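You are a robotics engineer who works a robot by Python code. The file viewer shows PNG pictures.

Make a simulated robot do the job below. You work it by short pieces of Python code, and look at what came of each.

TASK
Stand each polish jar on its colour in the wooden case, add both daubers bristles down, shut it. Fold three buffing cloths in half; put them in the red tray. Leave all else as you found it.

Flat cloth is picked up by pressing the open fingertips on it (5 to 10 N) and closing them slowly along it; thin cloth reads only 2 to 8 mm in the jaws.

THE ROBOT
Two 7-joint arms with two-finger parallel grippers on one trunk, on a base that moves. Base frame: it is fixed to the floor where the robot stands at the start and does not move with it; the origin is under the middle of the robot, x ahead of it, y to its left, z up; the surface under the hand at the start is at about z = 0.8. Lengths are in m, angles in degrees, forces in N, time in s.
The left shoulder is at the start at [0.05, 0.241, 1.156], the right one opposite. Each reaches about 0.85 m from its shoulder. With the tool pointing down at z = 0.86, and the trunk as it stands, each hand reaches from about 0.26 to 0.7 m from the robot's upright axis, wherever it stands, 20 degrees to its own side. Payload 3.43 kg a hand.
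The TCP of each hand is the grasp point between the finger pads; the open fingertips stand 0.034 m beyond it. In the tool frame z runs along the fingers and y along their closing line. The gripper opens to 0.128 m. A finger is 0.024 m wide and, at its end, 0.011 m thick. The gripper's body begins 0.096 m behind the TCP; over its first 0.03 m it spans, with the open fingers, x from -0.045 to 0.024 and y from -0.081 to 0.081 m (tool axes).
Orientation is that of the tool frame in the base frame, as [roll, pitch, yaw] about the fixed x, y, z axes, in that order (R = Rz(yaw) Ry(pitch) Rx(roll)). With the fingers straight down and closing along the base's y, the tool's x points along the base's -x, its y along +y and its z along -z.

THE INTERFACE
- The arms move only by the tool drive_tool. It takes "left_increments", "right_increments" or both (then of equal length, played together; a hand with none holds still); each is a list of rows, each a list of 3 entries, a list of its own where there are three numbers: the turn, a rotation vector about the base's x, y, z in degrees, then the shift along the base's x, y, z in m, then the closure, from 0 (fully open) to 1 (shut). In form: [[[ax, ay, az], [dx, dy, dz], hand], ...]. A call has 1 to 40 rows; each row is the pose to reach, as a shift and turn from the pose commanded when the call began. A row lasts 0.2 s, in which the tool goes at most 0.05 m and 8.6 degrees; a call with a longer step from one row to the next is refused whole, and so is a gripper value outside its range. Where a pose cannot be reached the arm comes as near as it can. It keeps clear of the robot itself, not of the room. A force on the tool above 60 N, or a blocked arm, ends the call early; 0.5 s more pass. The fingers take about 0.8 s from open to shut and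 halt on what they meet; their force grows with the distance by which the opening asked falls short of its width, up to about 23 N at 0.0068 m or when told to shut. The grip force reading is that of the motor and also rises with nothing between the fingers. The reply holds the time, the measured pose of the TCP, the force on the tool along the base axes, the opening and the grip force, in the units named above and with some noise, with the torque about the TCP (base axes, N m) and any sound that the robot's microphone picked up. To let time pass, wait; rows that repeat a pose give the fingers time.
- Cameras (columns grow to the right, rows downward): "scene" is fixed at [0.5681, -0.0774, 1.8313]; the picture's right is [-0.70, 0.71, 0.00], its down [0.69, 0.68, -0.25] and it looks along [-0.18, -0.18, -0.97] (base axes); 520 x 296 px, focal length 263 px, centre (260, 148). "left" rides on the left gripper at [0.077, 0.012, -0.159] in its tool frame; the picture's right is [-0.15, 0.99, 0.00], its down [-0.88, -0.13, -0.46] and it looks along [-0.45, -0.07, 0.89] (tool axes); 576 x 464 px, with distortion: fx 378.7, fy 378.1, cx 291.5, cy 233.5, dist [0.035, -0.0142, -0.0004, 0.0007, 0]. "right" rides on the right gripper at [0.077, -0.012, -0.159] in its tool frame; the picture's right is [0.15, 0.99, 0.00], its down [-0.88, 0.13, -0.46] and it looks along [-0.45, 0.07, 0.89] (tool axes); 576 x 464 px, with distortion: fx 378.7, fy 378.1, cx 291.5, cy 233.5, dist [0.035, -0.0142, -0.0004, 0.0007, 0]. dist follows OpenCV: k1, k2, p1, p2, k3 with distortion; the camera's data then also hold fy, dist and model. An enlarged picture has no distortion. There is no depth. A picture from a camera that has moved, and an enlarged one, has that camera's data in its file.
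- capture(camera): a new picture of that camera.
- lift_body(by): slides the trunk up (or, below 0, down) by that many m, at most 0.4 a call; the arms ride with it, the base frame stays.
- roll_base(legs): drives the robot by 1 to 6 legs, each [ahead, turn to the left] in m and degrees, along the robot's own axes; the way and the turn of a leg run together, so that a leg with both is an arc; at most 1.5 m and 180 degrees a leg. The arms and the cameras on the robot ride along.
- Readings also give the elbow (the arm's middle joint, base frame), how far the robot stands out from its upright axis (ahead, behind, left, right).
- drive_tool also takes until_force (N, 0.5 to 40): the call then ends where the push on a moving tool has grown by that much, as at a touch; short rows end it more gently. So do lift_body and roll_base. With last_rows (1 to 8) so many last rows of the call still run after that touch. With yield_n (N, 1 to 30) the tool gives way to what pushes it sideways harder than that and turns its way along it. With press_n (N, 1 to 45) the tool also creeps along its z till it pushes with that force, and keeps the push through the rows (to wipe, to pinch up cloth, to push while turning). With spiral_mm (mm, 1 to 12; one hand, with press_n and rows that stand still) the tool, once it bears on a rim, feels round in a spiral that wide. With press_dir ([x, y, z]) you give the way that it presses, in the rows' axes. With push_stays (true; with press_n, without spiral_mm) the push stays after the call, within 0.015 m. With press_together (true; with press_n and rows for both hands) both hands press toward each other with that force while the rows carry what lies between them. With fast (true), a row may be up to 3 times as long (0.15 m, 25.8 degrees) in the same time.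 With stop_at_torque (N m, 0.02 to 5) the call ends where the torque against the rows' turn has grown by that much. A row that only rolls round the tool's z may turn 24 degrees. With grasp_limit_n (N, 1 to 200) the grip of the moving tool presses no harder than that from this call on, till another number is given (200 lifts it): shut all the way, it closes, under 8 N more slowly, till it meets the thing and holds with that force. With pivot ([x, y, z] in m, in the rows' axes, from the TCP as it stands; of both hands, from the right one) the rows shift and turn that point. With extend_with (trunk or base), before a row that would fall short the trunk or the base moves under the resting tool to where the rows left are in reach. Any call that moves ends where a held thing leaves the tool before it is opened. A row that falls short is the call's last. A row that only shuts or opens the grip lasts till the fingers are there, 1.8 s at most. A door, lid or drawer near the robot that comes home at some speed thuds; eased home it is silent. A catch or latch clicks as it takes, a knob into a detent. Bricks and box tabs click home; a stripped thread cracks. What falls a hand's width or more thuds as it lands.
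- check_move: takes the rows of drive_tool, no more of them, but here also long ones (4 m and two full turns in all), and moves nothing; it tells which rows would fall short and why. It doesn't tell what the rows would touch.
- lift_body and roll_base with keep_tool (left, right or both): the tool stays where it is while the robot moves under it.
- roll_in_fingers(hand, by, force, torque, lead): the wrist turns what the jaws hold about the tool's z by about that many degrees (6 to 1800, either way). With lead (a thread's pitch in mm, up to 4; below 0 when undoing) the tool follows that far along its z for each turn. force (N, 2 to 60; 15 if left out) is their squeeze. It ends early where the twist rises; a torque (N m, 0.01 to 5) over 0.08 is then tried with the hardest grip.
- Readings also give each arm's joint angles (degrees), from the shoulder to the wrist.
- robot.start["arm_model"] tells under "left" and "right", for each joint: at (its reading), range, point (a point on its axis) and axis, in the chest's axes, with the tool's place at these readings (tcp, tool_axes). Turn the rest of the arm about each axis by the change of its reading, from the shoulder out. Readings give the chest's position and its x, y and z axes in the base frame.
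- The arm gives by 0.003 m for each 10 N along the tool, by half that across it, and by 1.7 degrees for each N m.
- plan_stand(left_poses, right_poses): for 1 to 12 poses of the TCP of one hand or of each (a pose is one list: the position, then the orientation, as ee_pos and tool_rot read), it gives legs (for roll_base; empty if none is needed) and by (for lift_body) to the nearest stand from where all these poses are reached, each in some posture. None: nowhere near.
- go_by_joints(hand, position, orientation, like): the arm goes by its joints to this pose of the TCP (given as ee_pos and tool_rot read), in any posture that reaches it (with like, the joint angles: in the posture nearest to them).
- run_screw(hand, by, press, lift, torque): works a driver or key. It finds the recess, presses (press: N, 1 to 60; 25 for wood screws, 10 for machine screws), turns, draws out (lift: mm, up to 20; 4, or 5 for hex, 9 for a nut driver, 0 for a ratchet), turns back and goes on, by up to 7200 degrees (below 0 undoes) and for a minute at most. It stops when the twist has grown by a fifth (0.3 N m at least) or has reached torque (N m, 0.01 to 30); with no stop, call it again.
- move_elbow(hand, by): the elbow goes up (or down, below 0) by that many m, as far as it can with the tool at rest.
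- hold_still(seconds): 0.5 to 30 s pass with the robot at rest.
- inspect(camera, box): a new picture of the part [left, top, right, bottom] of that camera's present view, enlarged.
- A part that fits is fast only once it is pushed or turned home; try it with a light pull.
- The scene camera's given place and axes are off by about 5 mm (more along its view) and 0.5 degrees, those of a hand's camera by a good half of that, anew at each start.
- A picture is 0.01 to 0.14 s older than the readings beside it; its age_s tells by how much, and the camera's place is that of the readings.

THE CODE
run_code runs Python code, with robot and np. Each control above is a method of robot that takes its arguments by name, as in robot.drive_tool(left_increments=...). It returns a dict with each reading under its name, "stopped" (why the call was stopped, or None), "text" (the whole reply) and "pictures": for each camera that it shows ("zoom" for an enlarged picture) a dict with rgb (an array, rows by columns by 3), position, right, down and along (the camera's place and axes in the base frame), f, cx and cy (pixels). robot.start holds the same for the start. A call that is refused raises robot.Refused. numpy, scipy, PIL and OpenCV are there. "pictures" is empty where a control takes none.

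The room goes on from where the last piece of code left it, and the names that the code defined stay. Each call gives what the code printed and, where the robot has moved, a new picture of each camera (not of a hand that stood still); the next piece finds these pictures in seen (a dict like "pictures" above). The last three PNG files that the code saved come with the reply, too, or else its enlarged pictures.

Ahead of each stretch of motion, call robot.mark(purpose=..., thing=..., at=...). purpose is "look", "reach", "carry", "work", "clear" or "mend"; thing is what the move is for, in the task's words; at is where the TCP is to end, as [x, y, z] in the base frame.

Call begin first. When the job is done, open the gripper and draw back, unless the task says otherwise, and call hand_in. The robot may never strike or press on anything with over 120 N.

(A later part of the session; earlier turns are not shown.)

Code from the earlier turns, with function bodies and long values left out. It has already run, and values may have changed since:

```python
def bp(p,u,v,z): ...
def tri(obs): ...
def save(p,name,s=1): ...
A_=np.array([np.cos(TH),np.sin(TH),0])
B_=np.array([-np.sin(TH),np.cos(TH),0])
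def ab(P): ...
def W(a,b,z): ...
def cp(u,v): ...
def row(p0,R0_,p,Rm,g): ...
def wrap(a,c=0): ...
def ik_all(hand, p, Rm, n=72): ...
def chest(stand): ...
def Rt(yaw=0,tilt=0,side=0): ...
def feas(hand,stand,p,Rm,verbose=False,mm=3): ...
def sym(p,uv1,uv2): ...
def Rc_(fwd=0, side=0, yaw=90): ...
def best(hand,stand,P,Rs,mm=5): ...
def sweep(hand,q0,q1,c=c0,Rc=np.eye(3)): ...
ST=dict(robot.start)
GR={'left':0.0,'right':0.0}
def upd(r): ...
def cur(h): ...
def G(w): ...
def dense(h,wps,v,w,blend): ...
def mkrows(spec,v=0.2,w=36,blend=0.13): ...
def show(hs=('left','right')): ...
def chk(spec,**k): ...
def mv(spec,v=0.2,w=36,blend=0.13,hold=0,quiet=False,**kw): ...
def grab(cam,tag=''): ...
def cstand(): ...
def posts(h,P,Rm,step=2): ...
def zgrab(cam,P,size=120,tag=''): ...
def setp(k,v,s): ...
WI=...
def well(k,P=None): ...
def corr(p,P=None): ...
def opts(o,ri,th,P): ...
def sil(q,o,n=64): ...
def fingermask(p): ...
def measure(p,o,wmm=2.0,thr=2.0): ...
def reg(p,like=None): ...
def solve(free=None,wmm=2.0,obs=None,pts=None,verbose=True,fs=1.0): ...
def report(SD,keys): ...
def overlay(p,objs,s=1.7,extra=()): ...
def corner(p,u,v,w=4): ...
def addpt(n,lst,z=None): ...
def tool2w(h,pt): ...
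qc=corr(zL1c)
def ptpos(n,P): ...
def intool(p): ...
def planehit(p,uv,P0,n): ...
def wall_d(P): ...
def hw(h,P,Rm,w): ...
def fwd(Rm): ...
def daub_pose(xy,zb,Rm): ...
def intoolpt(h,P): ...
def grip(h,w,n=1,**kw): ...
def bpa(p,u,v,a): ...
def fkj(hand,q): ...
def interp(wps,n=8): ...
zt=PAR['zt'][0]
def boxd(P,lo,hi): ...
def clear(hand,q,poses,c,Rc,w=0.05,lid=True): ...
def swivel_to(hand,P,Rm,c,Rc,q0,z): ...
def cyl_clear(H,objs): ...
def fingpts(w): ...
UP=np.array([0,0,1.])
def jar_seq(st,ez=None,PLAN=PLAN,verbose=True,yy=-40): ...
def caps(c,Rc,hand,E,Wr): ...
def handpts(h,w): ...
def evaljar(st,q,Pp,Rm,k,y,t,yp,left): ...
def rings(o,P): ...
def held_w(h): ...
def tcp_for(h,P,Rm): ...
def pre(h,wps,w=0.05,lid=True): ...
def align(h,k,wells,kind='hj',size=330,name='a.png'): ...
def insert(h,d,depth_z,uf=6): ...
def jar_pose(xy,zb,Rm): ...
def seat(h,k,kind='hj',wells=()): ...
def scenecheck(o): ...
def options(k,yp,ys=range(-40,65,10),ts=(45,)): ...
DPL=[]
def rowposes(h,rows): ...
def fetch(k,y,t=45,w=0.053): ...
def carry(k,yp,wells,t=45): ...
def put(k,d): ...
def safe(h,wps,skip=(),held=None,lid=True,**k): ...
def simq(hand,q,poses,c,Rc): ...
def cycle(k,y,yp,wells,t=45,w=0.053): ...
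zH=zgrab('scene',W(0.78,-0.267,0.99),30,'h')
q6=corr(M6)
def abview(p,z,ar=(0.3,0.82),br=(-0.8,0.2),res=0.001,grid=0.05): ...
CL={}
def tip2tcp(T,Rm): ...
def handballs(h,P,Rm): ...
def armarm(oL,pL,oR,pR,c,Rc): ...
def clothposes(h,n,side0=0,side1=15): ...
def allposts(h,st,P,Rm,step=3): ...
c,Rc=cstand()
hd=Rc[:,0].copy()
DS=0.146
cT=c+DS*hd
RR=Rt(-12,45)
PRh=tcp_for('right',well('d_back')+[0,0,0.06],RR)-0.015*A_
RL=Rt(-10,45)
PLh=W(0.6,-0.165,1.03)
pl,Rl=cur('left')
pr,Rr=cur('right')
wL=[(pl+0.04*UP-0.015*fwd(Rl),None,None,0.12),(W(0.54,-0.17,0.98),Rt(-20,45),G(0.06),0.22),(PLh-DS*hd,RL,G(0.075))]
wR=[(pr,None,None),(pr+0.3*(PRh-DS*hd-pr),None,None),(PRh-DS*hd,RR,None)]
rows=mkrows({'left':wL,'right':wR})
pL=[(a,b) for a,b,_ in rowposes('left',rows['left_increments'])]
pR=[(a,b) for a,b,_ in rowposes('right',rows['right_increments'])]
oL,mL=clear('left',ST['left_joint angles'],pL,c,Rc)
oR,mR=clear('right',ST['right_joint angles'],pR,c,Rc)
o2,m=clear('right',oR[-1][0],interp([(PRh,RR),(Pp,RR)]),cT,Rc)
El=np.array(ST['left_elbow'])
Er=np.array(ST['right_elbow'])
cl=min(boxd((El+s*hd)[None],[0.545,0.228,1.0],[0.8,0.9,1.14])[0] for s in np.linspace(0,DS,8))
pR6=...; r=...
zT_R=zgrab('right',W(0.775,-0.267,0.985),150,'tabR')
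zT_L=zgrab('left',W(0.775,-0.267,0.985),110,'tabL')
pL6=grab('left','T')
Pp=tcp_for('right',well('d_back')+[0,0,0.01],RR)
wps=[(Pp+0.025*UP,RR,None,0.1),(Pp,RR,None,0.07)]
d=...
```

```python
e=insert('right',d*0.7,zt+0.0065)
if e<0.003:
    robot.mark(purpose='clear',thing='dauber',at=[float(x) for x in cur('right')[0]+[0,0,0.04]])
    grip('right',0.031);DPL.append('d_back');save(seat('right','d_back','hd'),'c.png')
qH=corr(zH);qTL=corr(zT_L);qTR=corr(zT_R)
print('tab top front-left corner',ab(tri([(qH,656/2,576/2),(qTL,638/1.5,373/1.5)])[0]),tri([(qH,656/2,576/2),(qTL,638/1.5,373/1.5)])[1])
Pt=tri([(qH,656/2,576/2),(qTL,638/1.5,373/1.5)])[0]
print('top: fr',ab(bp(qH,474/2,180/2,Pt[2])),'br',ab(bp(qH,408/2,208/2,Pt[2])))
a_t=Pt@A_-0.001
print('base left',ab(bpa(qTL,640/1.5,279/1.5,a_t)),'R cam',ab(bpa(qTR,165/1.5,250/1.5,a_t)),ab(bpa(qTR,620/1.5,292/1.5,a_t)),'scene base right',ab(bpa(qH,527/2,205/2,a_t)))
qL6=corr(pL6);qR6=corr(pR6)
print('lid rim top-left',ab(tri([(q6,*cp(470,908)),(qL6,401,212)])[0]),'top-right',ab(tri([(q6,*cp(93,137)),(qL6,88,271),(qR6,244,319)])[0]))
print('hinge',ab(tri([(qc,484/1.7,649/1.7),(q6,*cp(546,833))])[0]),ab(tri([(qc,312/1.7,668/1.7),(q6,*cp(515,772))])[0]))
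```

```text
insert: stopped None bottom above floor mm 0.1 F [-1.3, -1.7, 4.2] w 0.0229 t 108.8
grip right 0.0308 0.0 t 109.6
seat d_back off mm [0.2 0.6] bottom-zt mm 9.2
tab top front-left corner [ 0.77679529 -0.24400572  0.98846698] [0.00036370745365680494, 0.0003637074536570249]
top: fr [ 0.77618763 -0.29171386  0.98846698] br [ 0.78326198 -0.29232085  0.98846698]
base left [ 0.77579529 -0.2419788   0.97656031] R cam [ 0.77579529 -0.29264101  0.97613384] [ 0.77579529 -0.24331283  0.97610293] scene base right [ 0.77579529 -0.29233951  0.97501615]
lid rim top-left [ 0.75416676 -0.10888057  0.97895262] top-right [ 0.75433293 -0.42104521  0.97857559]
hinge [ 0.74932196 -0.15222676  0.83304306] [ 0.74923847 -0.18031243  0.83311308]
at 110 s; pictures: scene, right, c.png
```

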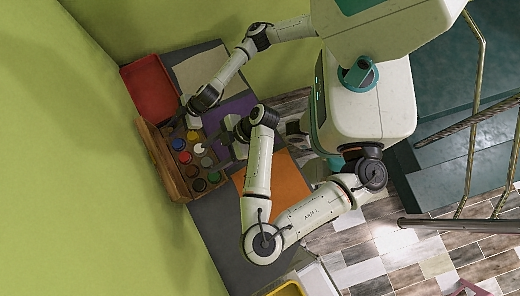

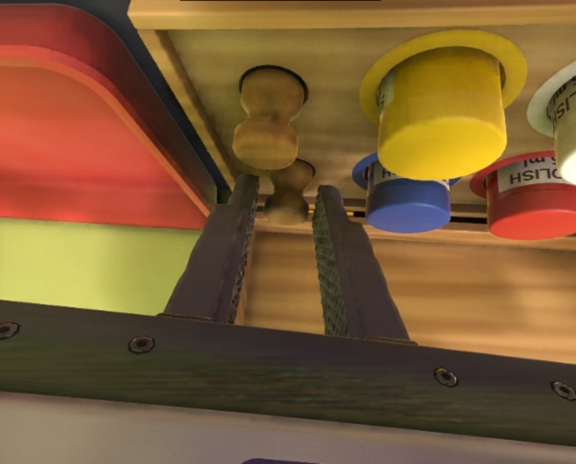

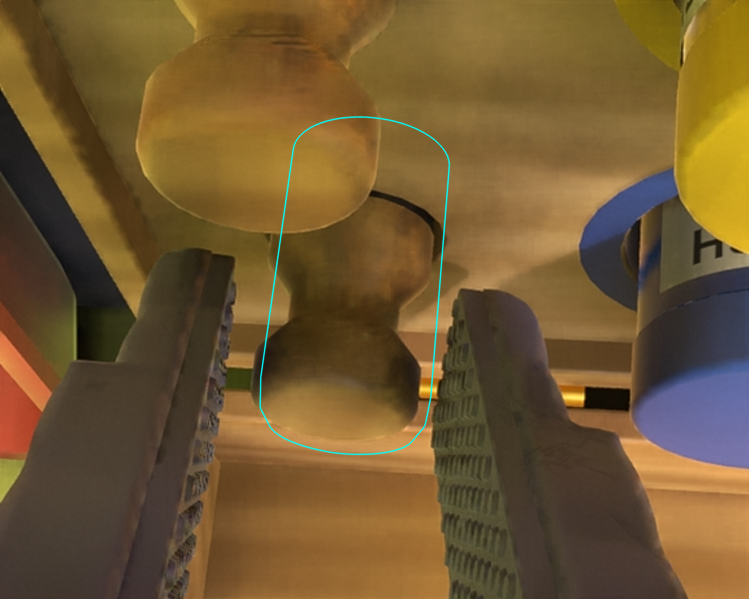

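```python
HG=np.array([0.7493,0.833]);BT=-0.2675
def lidpose(phi,t,u=0.1543,v=0.0258,s=0.002):
    f=np.radians(phi);p=HG+u*np.array([-np.cos(f),np.sin(f)])+v*np.array([np.sin(f),np.cos(f)])
    Rm=Rt(0,t);return W(p[0],BT,p[1])-(0.034-s)*Rm[:,2],Rm
c,Rc=cstand()
for tf in(50,58,66):
    arc=[lidpose(91.5*(1-s),38+(tf-38)*s) for s in np.linspace(0,1,16)]
    o,m=clear('left',ST['left_joint angles'],interp([cur('left'),arc[0]],4)+arc,c,Rc,0.05,False);print(tf,m,o[3][0].round(0),o[-1][0].round(0),ab(o[-1][1]).round(2))
P,Rm=lidpose(91.5,38);H=hw('left',P,Rm,0.05);print('forward',(H@A_).max(),'lowest',H[:,2].min())
def longrows(h,L): p,Rm=cur(h);return [row(p,Rm,a,b,0.6) for a,b in L]
for sep,ex in((0.21,0),(0.19,0),(0.19,6),(0.18,8),(0.17,8)):
    bl=CL['purple'][1]+0.1;RLp=Rc_(0,ex,90);RRp=Rc_(0,0,-90)
    LL=[cur('left'),(W(0.5,-0.15,0.98),Rt(45,10)),(tip2tcp(W(0.472,bl,zt+0.002),RLp),RLp)]
    LR=[(W(0.55,-0.45,0.96),Rt(-45,20)),(W(0.47,-0.45,0.92),RRp),(tip2tcp(W(0.4685,bl-sep,zt+0.002),RRp),RRp)]
    print(sep,ex,robot.check_move(left_increments=longrows('left',LL),right_increments=longrows('right',LR))['text'])
```

```text
50 {'shelf': 0.077, 'lid': 9.0, 'back': 0.003, 'side': 0.37, 'table': 0.181, 'lim': 14.864, 'err': 0.0} [ 100.   18.  -98.   77. -118.   87.  -90.] [  93.    1. -116.  102. -129.  100.  -43.] [ 0.55 -0.05  1.16]
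58 {'shelf': 0.077, 'lid': 9.0, 'back': 0.003, 'side': 0.368, 'table': 0.151, 'lim': 14.872, 'err': 0.0} [ 100.   18.  -98.   77. -118.   87.  -90.] [  96.   -7. -125.  101. -127.  100.  -35.] [ 0.53 -0.09  1.18]
66 {'shelf': 0.077, 'lid': 9.0, 'back': 0.003, 'side': 0.366, 'table': 0.118, 'lim': 9.904, 'err': 0.0} [ 100.   18.  -98.   77. -118.   87.  -90.] [  95.  -13. -131.   98. -129.  104.  -30.] [ 0.51 -0.11  1.17]
forward 0.7898177141022061 lowest 0.9776078007662641
0.21 0 every row is in reach
0.19 0 every row is in reach
0.19 6 every row is in reach
0.18 8 every row is in reach
0.17 8 every row is in reach
at 110 s; pictures: scene
```

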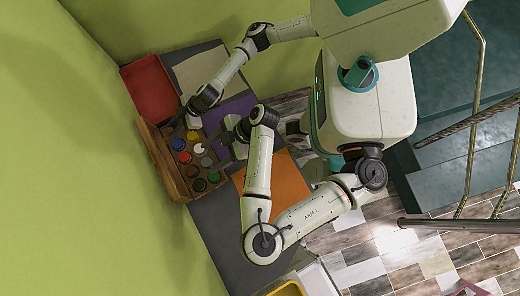

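```python
bl=CL['purple'][1]+0.1;RLp=Rc_(0,0,90)
for sep in(0.05,0.12):
    LL=[cur('left'),(W(0.5,-0.15,0.98),Rt(45,10)),(tip2tcp(W(0.472,bl,zt+0.002),RLp),RLp)]
    LR=[(W(0.55,-0.45,0.96),Rt(-45,20)),(W(0.47,-0.45,0.92),RRp),(tip2tcp(W(0.4685,bl-sep,zt+0.002),RRp),RRp)]
    print(sep,robot.check_move(left_increments=longrows('left',LL),right_increments=longrows('right',LR))['text'][:300])
def both(wL,wR,lid=True,**k):
    c,Rc=cstand();rows=mkrows({'left':wL,'right':wR},**k)
    pL=[(a,b) for a,b,_ in rowposes('left',rows['left_increments'])];pR=[(a,b) for a,b,_ in rowposes('right',rows['right_increments'])]
    oL,mL=clear('left',ST['left_joint angles'],pL,c,Rc,0.05,lid);oR,mR=clear('right',ST['right_joint angles'],pR,c,Rc,0.05,lid)
    aa=armarm(oL,pL,oR,pR,c,Rc)
    print('L',mL,oL[-1][0].round(0),ab(oL[-1][1]).round(2));print('R',mR,oR[-1][0].round(0),ab(oR[-1][1]).round(2));t=robot.check_move(**rows)['text'];print('armarm',aa,'rows',len(pL),t[:400])
    return 'short' not in t and aa>0.0 and mR['side']>0.012 and mL['shelf']>0.01 and min(mL['back'],mR['back'])>0.002
Pg,Rg=lidpose(91.5,38);pl,Rl=cur('left');pr,Rr=cur('right')
Ppre=Pg-0.03*Rg[:,2]
wL=[(pl,None,None),(pl+0.3*(Ppre-pl)+0.01*UP,None,None),(Ppre,Rg,G(0.066),0.15)]
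wR=[(pr+0.045*UP-0.012*fwd(Rr),None,None,0.12),(W(0.6,-0.44,0.95),Rt(-35,35),None),(W(0.52,-0.49,0.925),Rt(-60,20),G(0.05))]
if both(wL,wR):
    robot.mark(purpose='reach',thing='lid of the wooden case',at=[float(x) for x in Pg])
    mv({'left':wL,'right':wR})
    def tabbox(phi):
        f=np.radians(phi);out=[]
        for b in(BT-0.025,BT+0.025):
            out.append(np.array([W(*(lambda p:(p[0],b,p[1]))(HG+u*np.array([-np.cos(f),np.sin(f)])+v*np.array([np.sin(f),np.cos(f)]))) for u,v in((0.1435,0.0223),(0.1575,0.0223),(0.1575,0.0303),(0.1435,0.0303),(0.1435,0.0223))]))
        return out
    z=zgrab('left',W(0.78,BT,0.985),260,'tab');save(overlay(z,[],1.6,tabbox(91.5)),'a.png')
```

```text
0.05 left hand would fall short: row 3 (row 3: the arm would meet the other arm; short by 0.031 m and 10.0 degrees; another posture of the arm reaches the last pose; with extend_with the robot looks for a place from which the rows are in reach)
right hand would fall short: row 3 (row 3: the arm would mee
0.12 right hand would fall short: row 3 (row 3: the arm would meet the other arm; short by 0.007 m and 0.0 degrees; another posture of the arm reaches the last pose; with extend_with the robot looks for a place from which the rows are in reach)
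L {'shelf': 0.078, 'lid': 0.019, 'back': 0.022, 'side': 0.409, 'table': 0.296, 'lim': 13.382, 'err': 0.0} [ 104.   18.  -99.   80. -114.   89.  -88.] [0.58 0.03 1.23]
R {'shelf': 0.507, 'lid': 0.024, 'back': 0.067, 'side': 0.057, 'table': 0.182, 'lim': 14.937, 'err': 0.0} [  77.   30.  -74.   94. -121.  100.  -91.] [ 0.22 -0.56  1.1 ]
armarm 0.06 rows 12 every row is in reach
t 112.5 stopped None base [0.1078, -0.104, -45.2] chest z 1.1563
  left ab [ 0.741  -0.2675  1.0356] rot [-180.0, 38.1, 164.3] F [-1.1, -0.6, -0.8] w 0.0668 0.1 q [103.0, 17.7, -97.1, 80.1, -115.4, 90.1, -88.5] elb [0.58 0.03 1.22] wall 0.77
  right ab [ 0.52   -0.4898  0.9253] rot [179.8, 20.0, 104.4] F [0.3, 0.1, -0.3] w 0.0488 0.1 q [72.1, 28.6, -67.4, 94.4, -125.6, 103.7, -94.0] elb [ 0.22 -0.55  1.08] wall 0.12
  >> ["left joints allow a turn about the tool's z of: [80.0, -280.0]", "right joints allow a turn about the tool's z of: [270.0, -80.0]"]
at 112 s; pictures: scene, right, left, a.png
```

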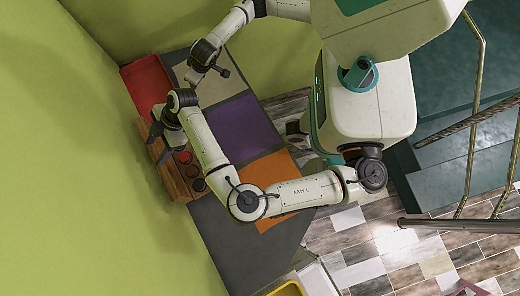

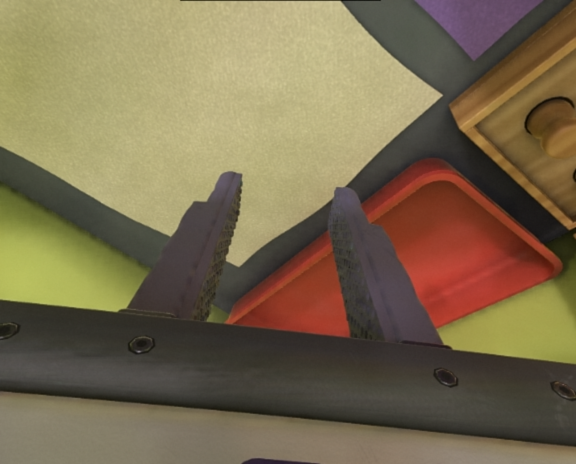

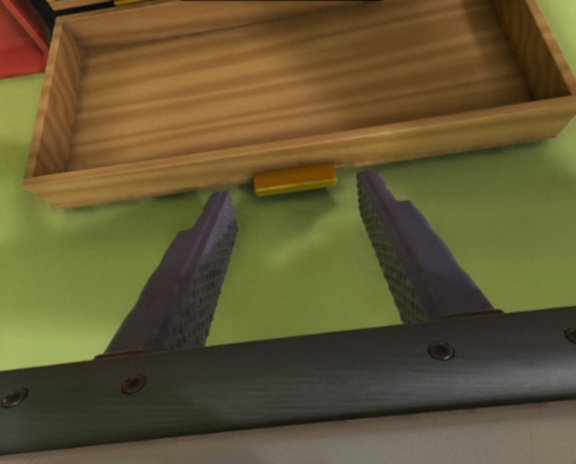

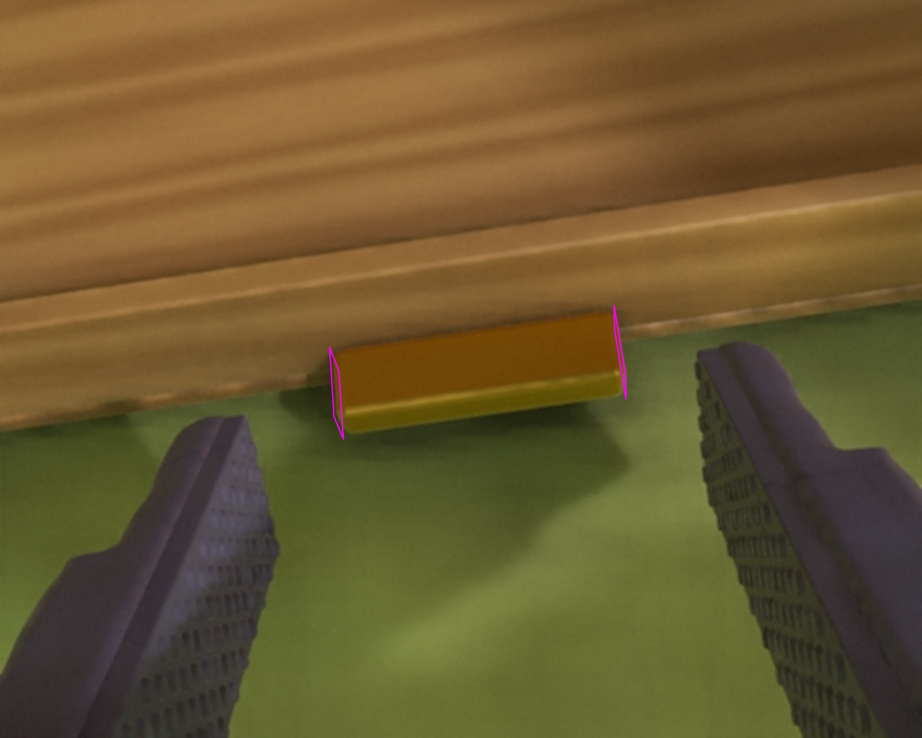

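```python
r=mv({'left':[(Pg,Rg,G(0.06),0.04)]},until_force=6)
print((cur('left')[0]-Pg).round(4))
if np.linalg.norm(cur('left')[0]-Pg)<0.003:
    grip('left',0.0465)
    z=zgrab('left',W(0.78,BT,0.985),200,'tab');save(overlay(z,[],1.6,tabbox(91.5)),'a.png')
```

```text
t 114.4 stopped None base [0.1078, -0.104, -45.2] chest z 1.1563
  left ab [ 0.7588 -0.2679  1.011 ] rot [-180.0, 38.2, 164.3] F [-2.5, -2.9, -1.2] w 0.0598 0.1 q [100.5, 17.6, -98.6, 77.3, -117.3, 86.6, -89.5] elb [0.58 0.03 1.21] wall 0.77
  >> ["left joints allow a turn about the tool's z of: [80.0, -280.0]"]
[-0.0007 -0.0002 -0.0008]
grip left 0.0499 11.4 t 115.1
at 115 s; pictures: scene, left, a.png
```

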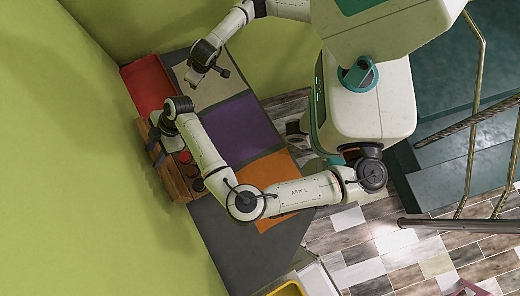

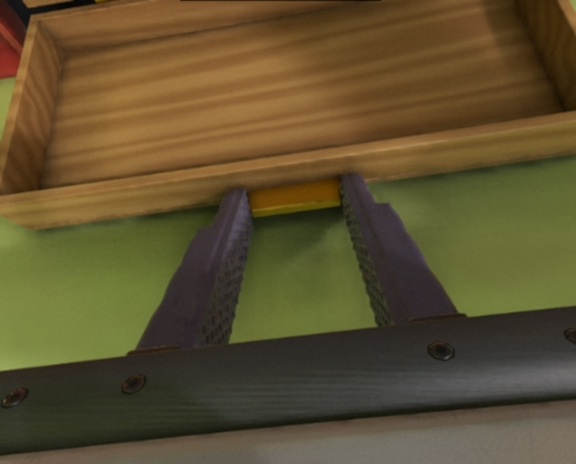

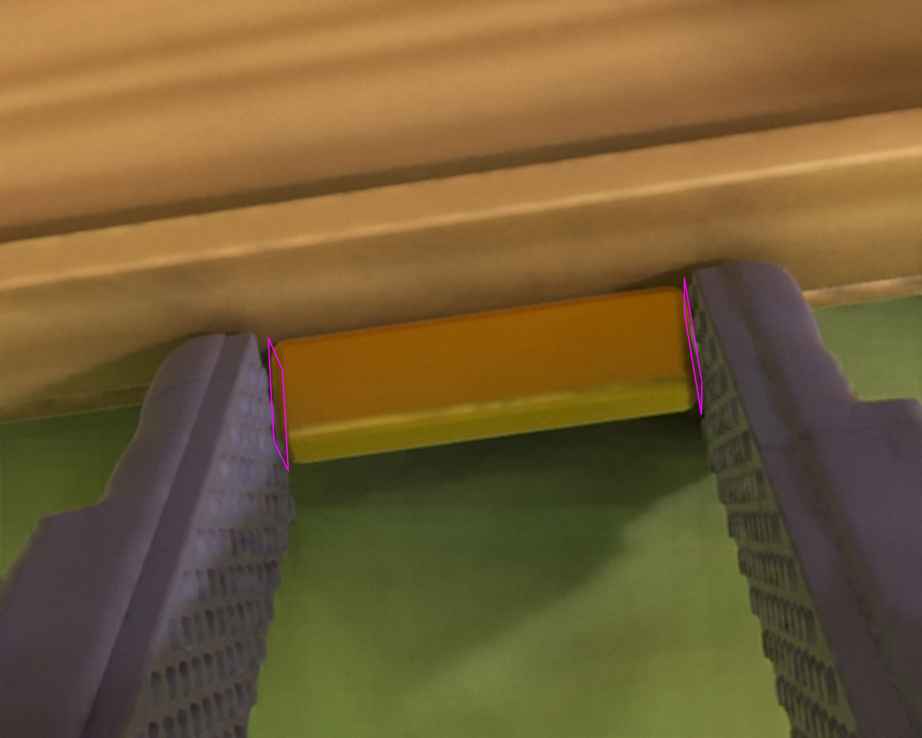

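```python
p0,R0_=cur('left');N=24;rows=[];Pg0=lidpose(91.5,38)[0]
for i in range(1,N+1):
    s=i/N;s=s**0.9;e=(10*s**3-15*s**4+6*s**5)*0.5+0.5*(0.5-0.5*np.cos(np.pi*s))
    P,Rm=lidpose(91.5*(1-e),38+18*e);rows.append(row(Pg0,Rg,P,Rm,GR['left']))
print(max(np.linalg.norm(np.diff([r_[1] for r_ in rows],axis=0),axis=1)),ab(P))
robot.mark(purpose='work',thing='lid of the wooden case',at=[float(x) for x in P])
r=upd(robot.drive_tool(left_increments=rows));show(('left',));print([l for l in r['text'].split('\n') if 'sound' in l or 'stop' in l or 'heard' in l])
z=zgrab('left',W(0.6,BT,0.85),300,'tab');save(overlay(z,[],1.6,tabbox(0)),'a.png')
save(zgrab('right',W(0.64,-0.42,0.84),200,'side'),'b.png',1.5)
```

```text
0.01811477911275931 [ 0.5684708  -0.2675      0.87669417]
t 120.2 stopped None base [0.1078, -0.104, -45.2] chest z 1.1575
  left ab [ 0.5675 -0.2677  0.8769] rot [179.9, 55.7, 164.4] F [-5.2, 0.1, -0.8] w 0.0499 11.5 q [92.9, -3.4, -120.3, 101.3, -130.3, 102.5, -38.9] elb [ 0.54 -0.07  1.16] wall 0.66
[]
at 120 s; pictures: scene, left, a.png, b.png
```

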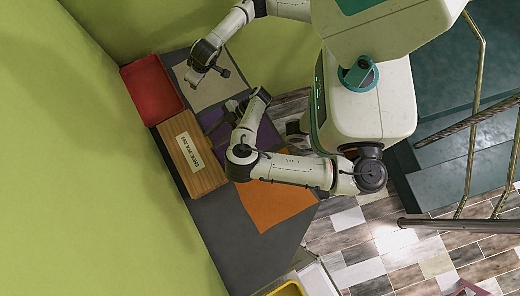

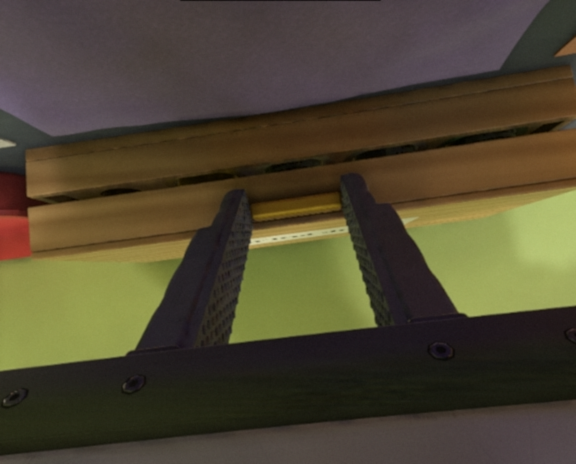

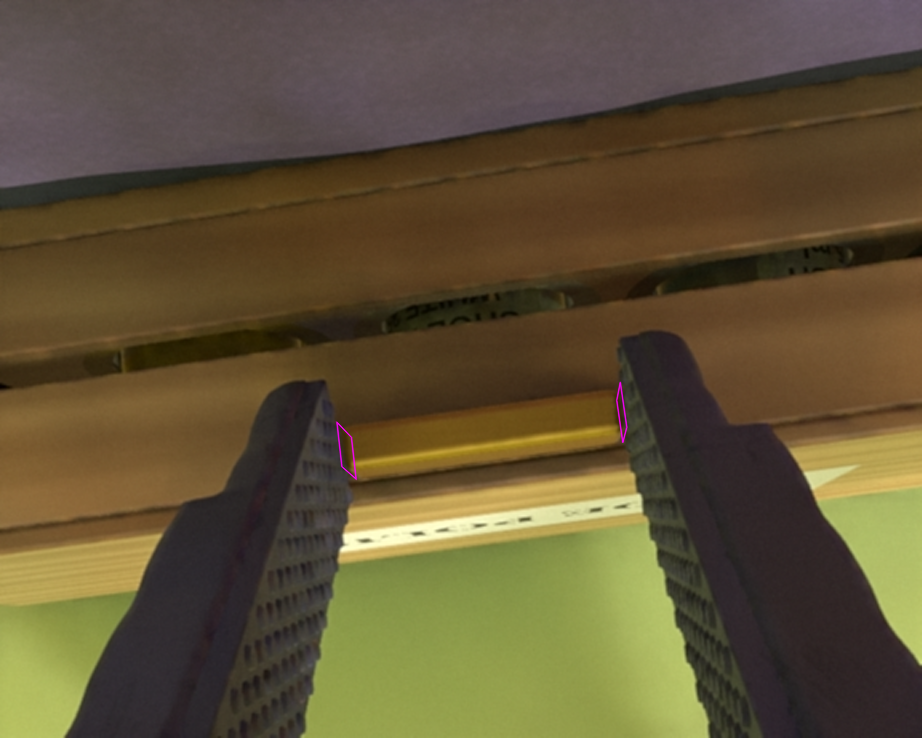

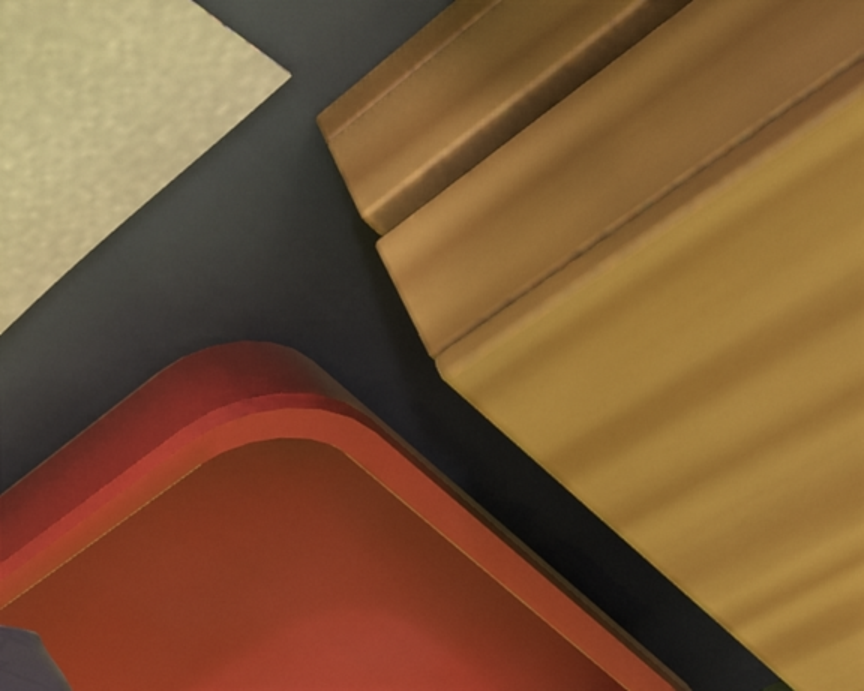

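```python
rows=[[[0,0,0],[float(x) for x in (-0.0003*A_*(i+1)-0.002*UP*(i+1))],GR['left']] for i in range(4)]
r=upd(robot.drive_tool(left_increments=rows,until_force=5));show(('left',));print(r['text'].split('\n')[0],[l for l in r['text'].split('\n') if 'sound' in l or 'click' in l])
z=zgrab('left',W(0.6,BT,0.85),300,'tab');save(z,'a.png',1.5)
save(zgrab('right',W(0.62,-0.42,0.84),120,'side'),'b.png',1.2)
```

```text
t 121.2 stopped None base [0.1078, -0.104, -45.2] chest z 1.1576
  left ab [ 0.5666 -0.2677  0.8709] rot [179.8, 55.9, 164.4] F [-4.7, -0.7, 3.1] w 0.0499 11.8 q [92.1, -3.9, -121.0, 100.6, -130.8, 102.3, -38.5] elb [ 0.54 -0.07  1.16] wall 0.66
t: 121.2 []
at 121 s; pictures: scene, left, a.png, b.png
```

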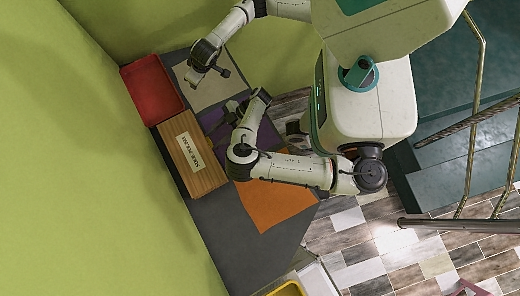

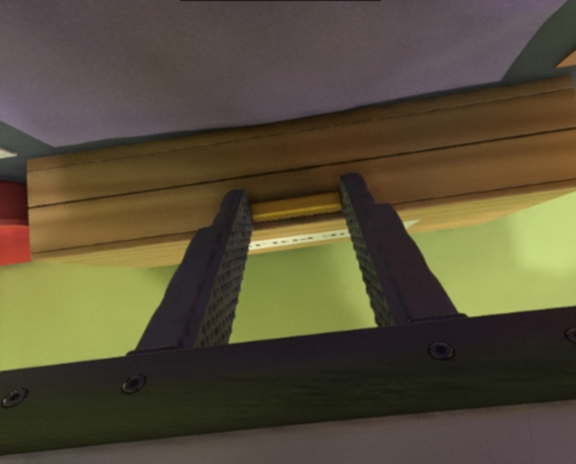

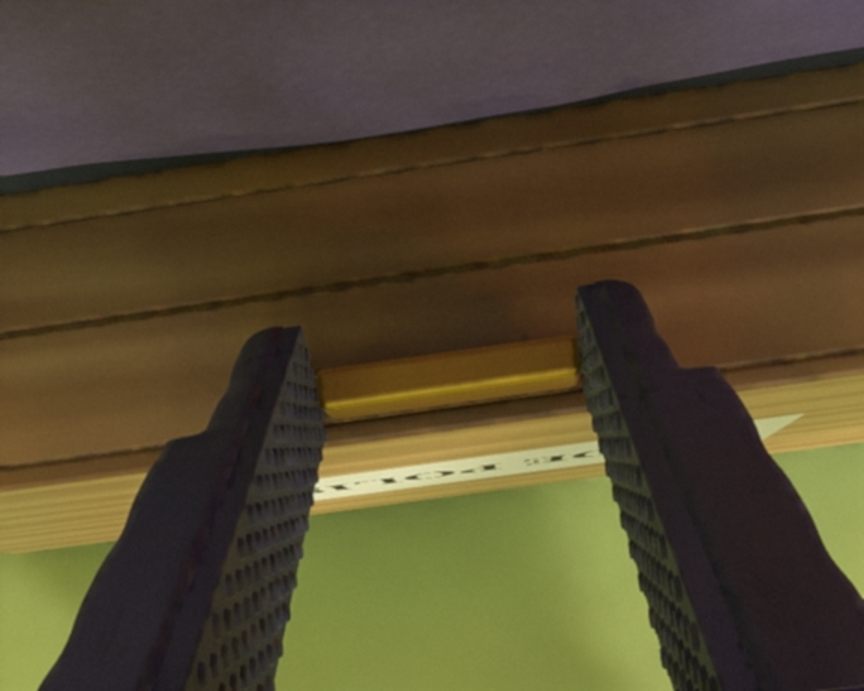

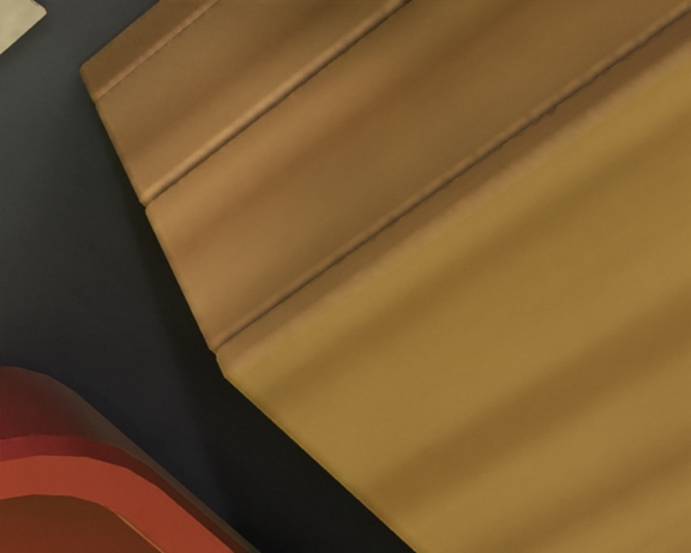

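```python
robot.mark(purpose='clear',thing='lid of the wooden case',at=[float(x) for x in cur('left')[0]-0.035*cur('left')[1][:,2]])
OFF={'left':0.1025,'right':-0.1025};AM_={'left':0.4713,'right':0.4662};YW={'left':90,'right':-90}
def pinchpose(h,n,dz,side=0):
    Rm=Rc_(0,side,YW[h]);return tip2tcp(W(AM_[h],CL[n][1]+OFF[h],zt+dz+0.012*np.sin(np.radians(abs(side)))),Rm),Rm
def traypose(h,a,dz,f,side,bt=-0.596):
    Rm=Rc_(f,side,YW[h]);return tip2tcp(W(a+(AM_[h]-0.46875),bt+OFF[h],zt+dz),Rm),Rm
PL,RLp=pinchpose('left','purple',0.006);PR,RRp=pinchpose('right','purple',0.006)
pl,Rl=cur('left');pr,Rr=cur('right')
g0=GR['left'];GR['left']=G(0.06)
wL=[(pl-0.03*Rl[:,2],None,None,0.1),(PL+0.05*UP+0.02*A_,RLp,G(0.05),0.15),(PL,RLp,None,0.08)]
wR=[(pr,None,None),(PR+0.05*UP-0.02*B_,RRp,G(0.05),0.15),(PR,RRp,None,0.08)]
ok=both(wL,wR,lid=False,w=38);GR['left']=g0
# preview of the way on to the tray
c,Rc=cstand();o={};ps={}
for h,w_ in(('left',wL),('right',wR)):
    L=[cur(h)]+[(x[0],cur(h)[1] if x[1] is None else x[1]) for x in w_]+[pinchpose(h,'purple',0.16),traypose(h,0.62,0.17,25,18),traypose(h,0.765,0.135,52,24),traypose(h,0.70,0.06,44,24),traypose(h,0.668,0.025,38,24)]
    ps[h]=interp(L,4);o[h],m=clear(h,ST[h+'_joint angles'],ps[h],c,Rc,0.01,False);print(h,m,[x[0].round(0) for x in o[h][-9::4]],[round(wall_d(x[1])[0],2) for x in o[h][3::4]])
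print(armarm(o['left'],ps['left'],o['right'],ps['right'],c,Rc))
```

```text
L {'shelf': 0.061, 'lid': 9.0, 'back': 0.132, 'side': 0.361, 'table': 0.158, 'lim': 14.646, 'err': 0.0} [  85.   30. -100.  118. -100.   81.   29.] [0.6  0.1  1.13]
R {'shelf': 0.494, 'lid': 9.0, 'back': 0.209, 'side': 0.057, 'table': 0.218, 'lim': 14.912, 'err': 0.0} [  69.   27.  -77.   98. -108.   95.  -52.] [ 0.22 -0.55  1.06]
armarm 0.001 rows 20 every row is in reach
left {'shelf': 0.058, 'lid': 9.0, 'back': 0.012, 'side': 0.2, 'table': 0.158, 'lim': 10.176, 'err': 0.0} [array([  86.,   -8.,  -99.,   46., -142.,   56.,    4.]), array([  80.,   -8.,  -98.,   52., -143.,   59.,   10.]), array([  74.,   -8.,  -92.,   53., -144.,   60.,    8.])] [np.float64(0.63), np.float64(0.85), np.float64(0.83), np.float64(0.84), np.float64(0.61), np.float64(0.63), np.float64(0.63), np.float64(0.64)]
right {'shelf': 0.494, 'lid': 9.0, 'back': 0.017, 'side': 0.037, 'table': 0.171, 'lim': 14.901, 'err': 0.0} [array([  81.,   16.,  -84.,   34., -125.,   34.,  -74.]), array([  77.,   26.,  -88.,   52., -131.,   40.,  -66.]), array([  75.,   29.,  -89.,   55., -130.,   44.,  -67.])] [np.float64(0.11), np.float64(0.12), np.float64(0.13), np.float64(0.12), np.float64(0.1), np.float64(0.17), np.float64(0.13), np.float64(0.12)]
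0.001
at 121 s; pictures: scene
```

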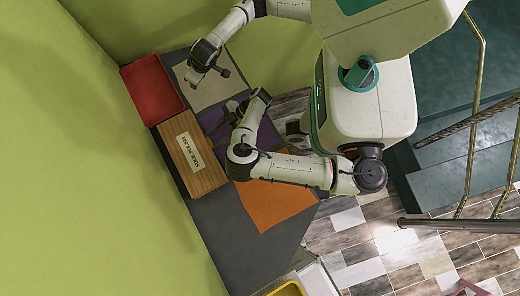

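```python
grip('left',0.06)
robot.mark(purpose='reach',thing='purple buffing cloth',at=[float(x) for x in PL])
r=mv({'left':wL,'right':wR},w=38)
print((cur('left')[0]-PL).round(4),(cur('right')[0]-PR).round(4))
zs=zgrab('scene',W(0.55,-0.3,0.85),200,'s');save(zs,'a.png',2)
```

```text
grip left 0.0598 0.0 t 122.4
t 126.9 stopped None base [0.1078, -0.104, -45.2] chest z 1.1576
  left ab [ 0.4702 -0.1705  0.8394] rot [-179.6, 0.2, -105.6] F [-1.5, -1.4, -1.0] w 0.0508 0.1 q [87.1, 29.4, -103.3, 118.5, -99.6, 78.7, 30.2] elb [0.6  0.09 1.14] wall 0.83
  right ab [ 0.4662 -0.3758  0.8417] rot [179.9, 0.1, 74.4] F [0.7, -1.1, -1.1] w 0.0488 0.0 q [67.4, 27.1, -75.9, 98.4, -109.5, 96.1, -52.0] elb [ 0.22 -0.55  1.05] wall 0.13
  >> ["left joints allow a turn about the tool's z of: [200.0, -140.0]", "right joints allow a turn about the tool's z of: [230.0, -120.0]"]
[-0.0009  0.001  -0.0023] [ 0.0001  0.0005 -0.    ]
at 127 s; pictures: scene, right, left, a.png
```

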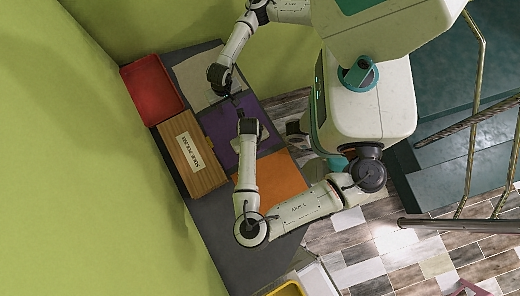

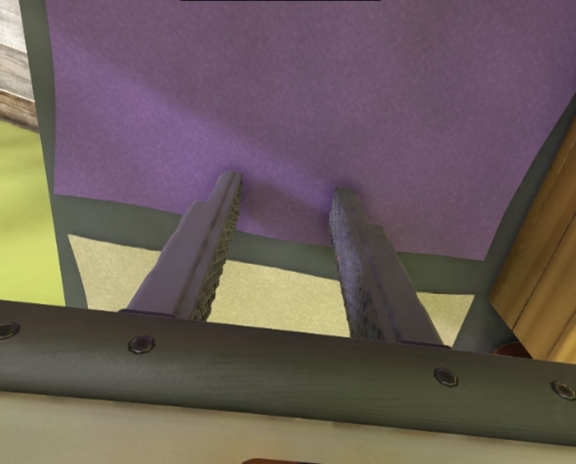

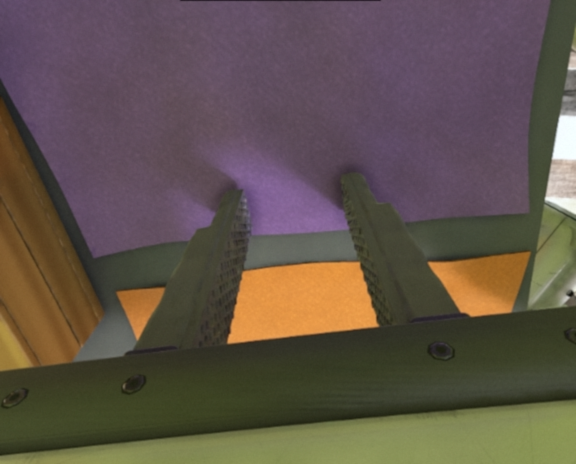

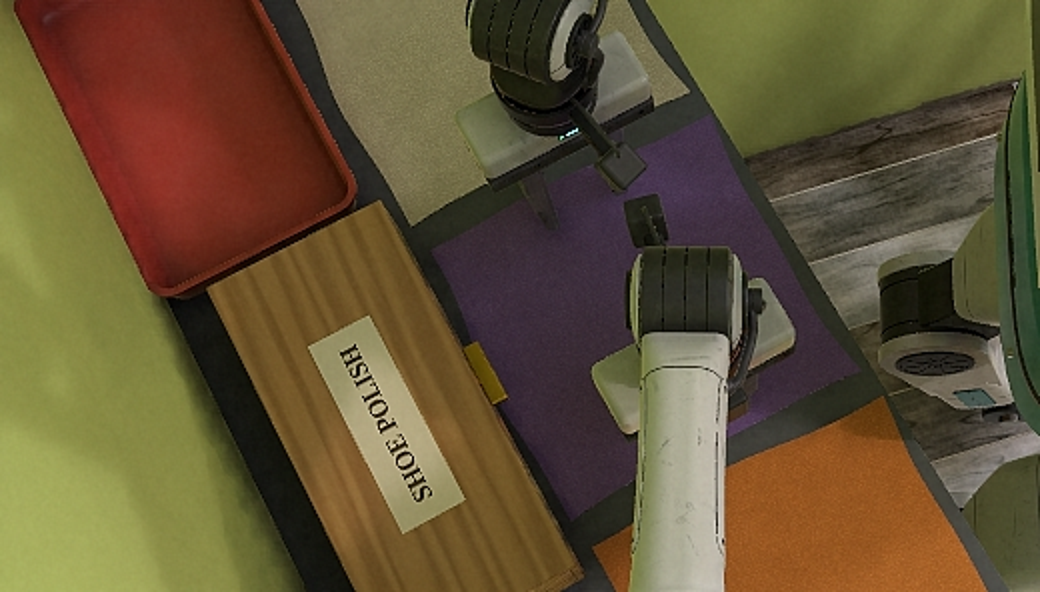

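```python
def pinch(N=7,w0=0.05,n0=6):
    ws=[w0]*n0+list(np.linspace(w0,0.014,int(round((w0-0.014)/0.0045))+1)[1:])+[0.0,0.0]
    rows=[[[0,0,0],[0,0,0],G(w)] for w in ws]
    r=upd(robot.drive_tool(left_increments=rows,right_increments=rows,press_n=N));GR['left']=GR['right']=1.0;show()
    print([l for l in r['text'].split('\n') if not any(l.startswith(s) for s in('t:','left_','right_','trunk travel','robot x','stands out','chest'))]);return r
robot.mark(purpose='work',thing='purple buffing cloth',at=[float(x) for x in PL-0.005*UP])
r=pinch()
for h,n in(('left','a.png'),('right','b.png')): save(zgrab(h,tool2w(h,[0,0,0.03]),260,'p'),n,1.4)
```

```text
t 136.0 stopped None base [0.1078, -0.104, -45.2] chest z 1.1576
  left ab [ 0.4707 -0.1705  0.8358] rot [-179.8, 0.1, -105.6] F [-1.1, -1.8, 6.6] w 0.0047 4.4 q [86.5, 29.5, -103.3, 118.1, -100.0, 78.5, 29.7] elb [0.6  0.09 1.14] wall 0.83
  right ab [ 0.4673 -0.3754  0.8354] rot [179.8, 0.1, 74.1] F [-0.1, 0.4, 7.7] w 0.0043 4.0 q [67.0, 26.9, -76.4, 97.7, -110.0, 95.2, -52.0] elb [ 0.22 -0.54  1.05] wall 0.13
["left joints allow a turn about the tool's z of: [200.0, -150.0]", "right joints allow a turn about the tool's z of: [230.0, -120.0]"]
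at 136 s; pictures: scene, right, left, a.png, b.png
```

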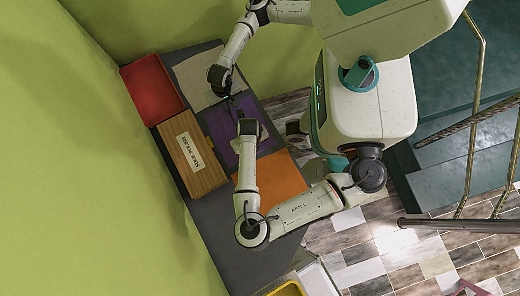

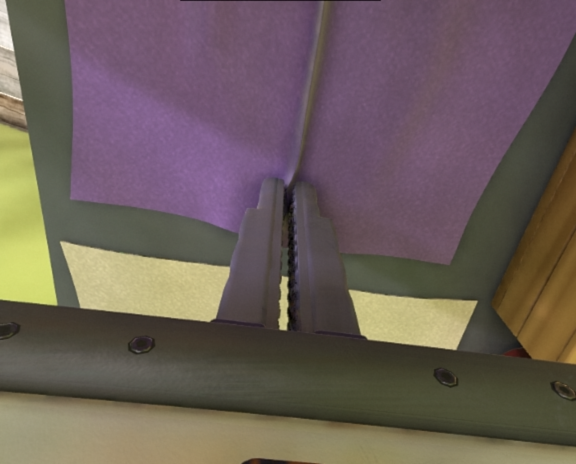

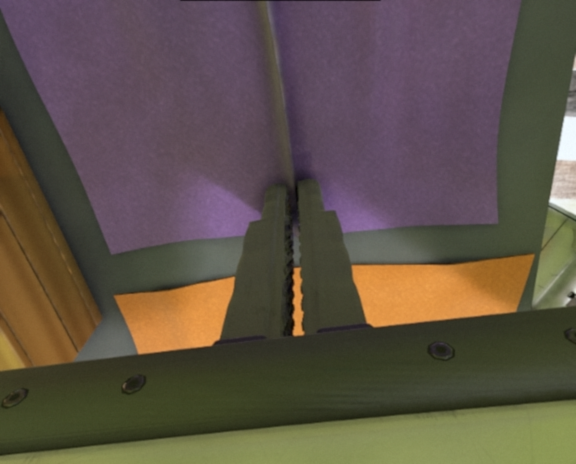

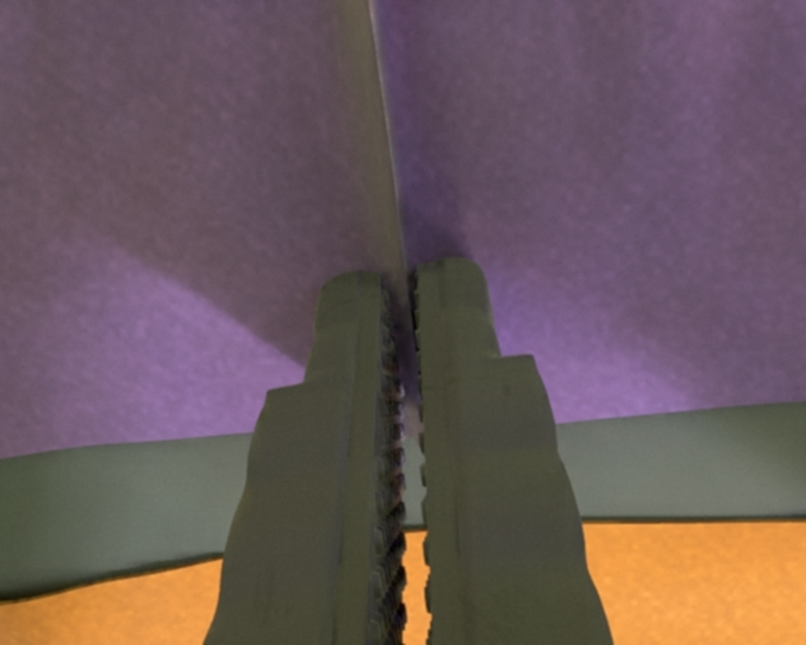

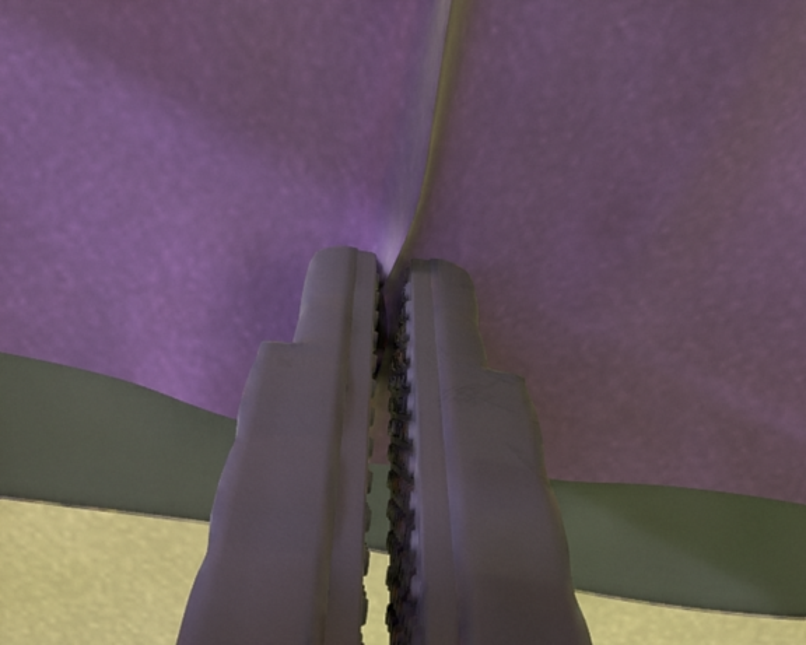

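```python
wl={h:[(pinchpose(h,'purple',0.16)[0],pinchpose(h,'purple',0.16)[1],None,0.09)] for h in('left','right')}
robot.mark(purpose='work',thing='purple buffing cloth',at=[float(x) for x in wl['left'][0][0]])
r=mv(wl)
save(zgrab('scene',W(0.47,-0.28,0.88),110,'s'),'a.png',2)
```

```text
t 138.6 stopped None base [0.1078, -0.104, -45.2] chest z 1.1558
  left ab [ 0.4705 -0.1712  0.9929] rot [-179.9, 0.0, -105.7] F [-0.9, -3.3, -3.2] w 0.0023 22.7 q [102.5, 30.8, -88.7, 118.9, -76.9, 91.7, 28.0] elb [0.59 0.1  1.22] wall 0.84
  right ab [ 0.4647 -0.3764  0.9925] rot [-179.8, -0.1, 74.5] F [2.1, -0.6, -1.2] w 0.0023 22.8 q [93.1, 28.1, -80.8, 98.8, -85.4, 100.3, -48.6] elb [ 0.23 -0.56  1.17] wall 0.12
  >> ["left joints allow a turn about the tool's z of: [200.0, -180.0]", "right joints allow a turn about the tool's z of: [220.0, -120.0]"]
at 139 s; pictures: scene, right, left, a.png
```

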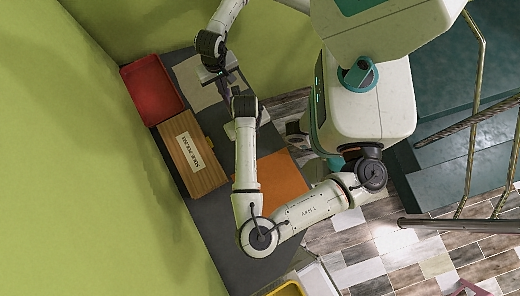

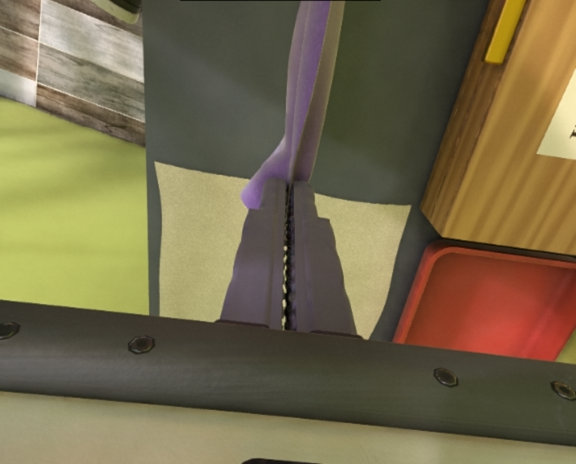

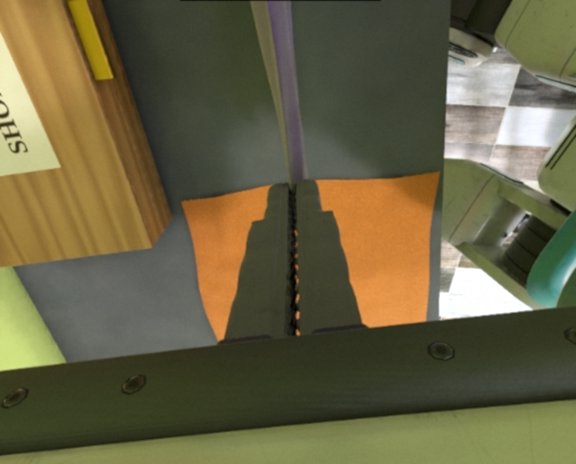

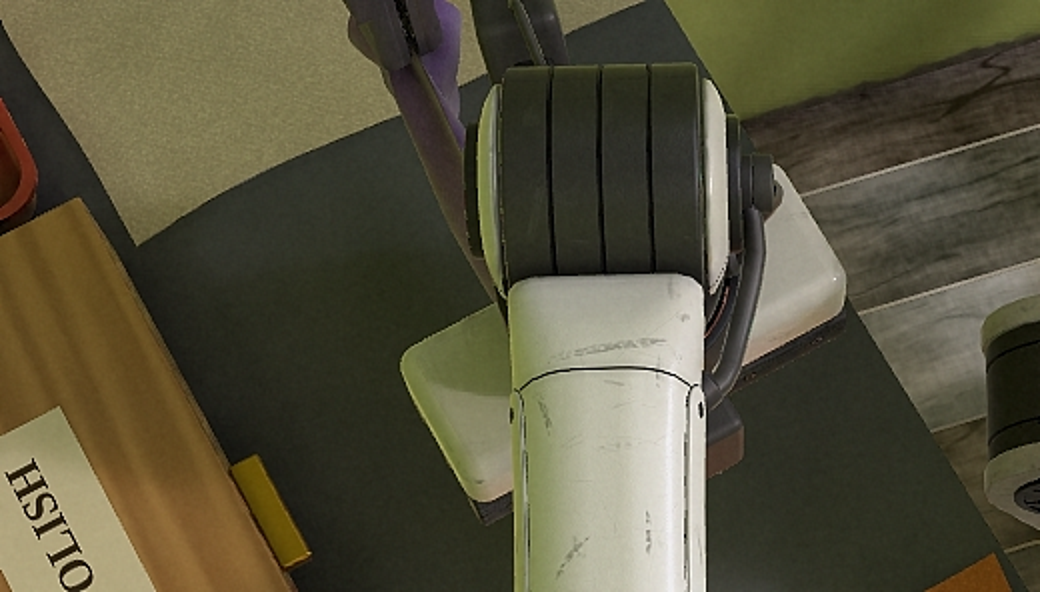

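```python
def wp(h,a,dz,f,side,bt=-0.596,v=0.13,g=None): P,Rm=traypose(h,a,dz,f,side,bt);return (P,Rm,g,v)
path=[(0.52,0.17,12,12,-0.45,0.15),(0.60,0.17,28,21,-0.575,0.15),(0.68,0.16,42,24,-0.596,0.12),(0.765,0.135,52,24,-0.596,0.08)]
wL=[wp('left',*x) for x in path];wR=[wp('right',*x) for x in path]
if both(wL,wR,lid=False,blend=0.2):
    robot.mark(purpose='carry',thing='purple buffing cloth',at=[float(x) for x in traypose('left',0.668,0.025,38,24)[0]])
    r=mv({'left':wL,'right':wR},blend=0.2)
    save(zgrab('scene',W(0.72,-0.6,0.86),100,'s'),'a.png',2)
```

```text
L {'shelf': 0.082, 'lid': 9.0, 'back': -0.001, 'side': 0.225, 'table': 0.239, 'lim': 14.888, 'err': 0.0} [  88.   -8. -103.   47. -138.   55.    6.] [ 0.52 -0.09  1.14]
R {'shelf': 0.503, 'lid': 9.0, 'back': 0.005, 'side': 0.021, 'table': 0.239, 'lim': 15.052, 'err': 0.0} [  81.   16.  -83.   35. -126.   35.  -74.] [ 0.28 -0.51  1.11]
armarm 0.002 rows 22 every row is in reach
at 140 s; pictures: scene
```

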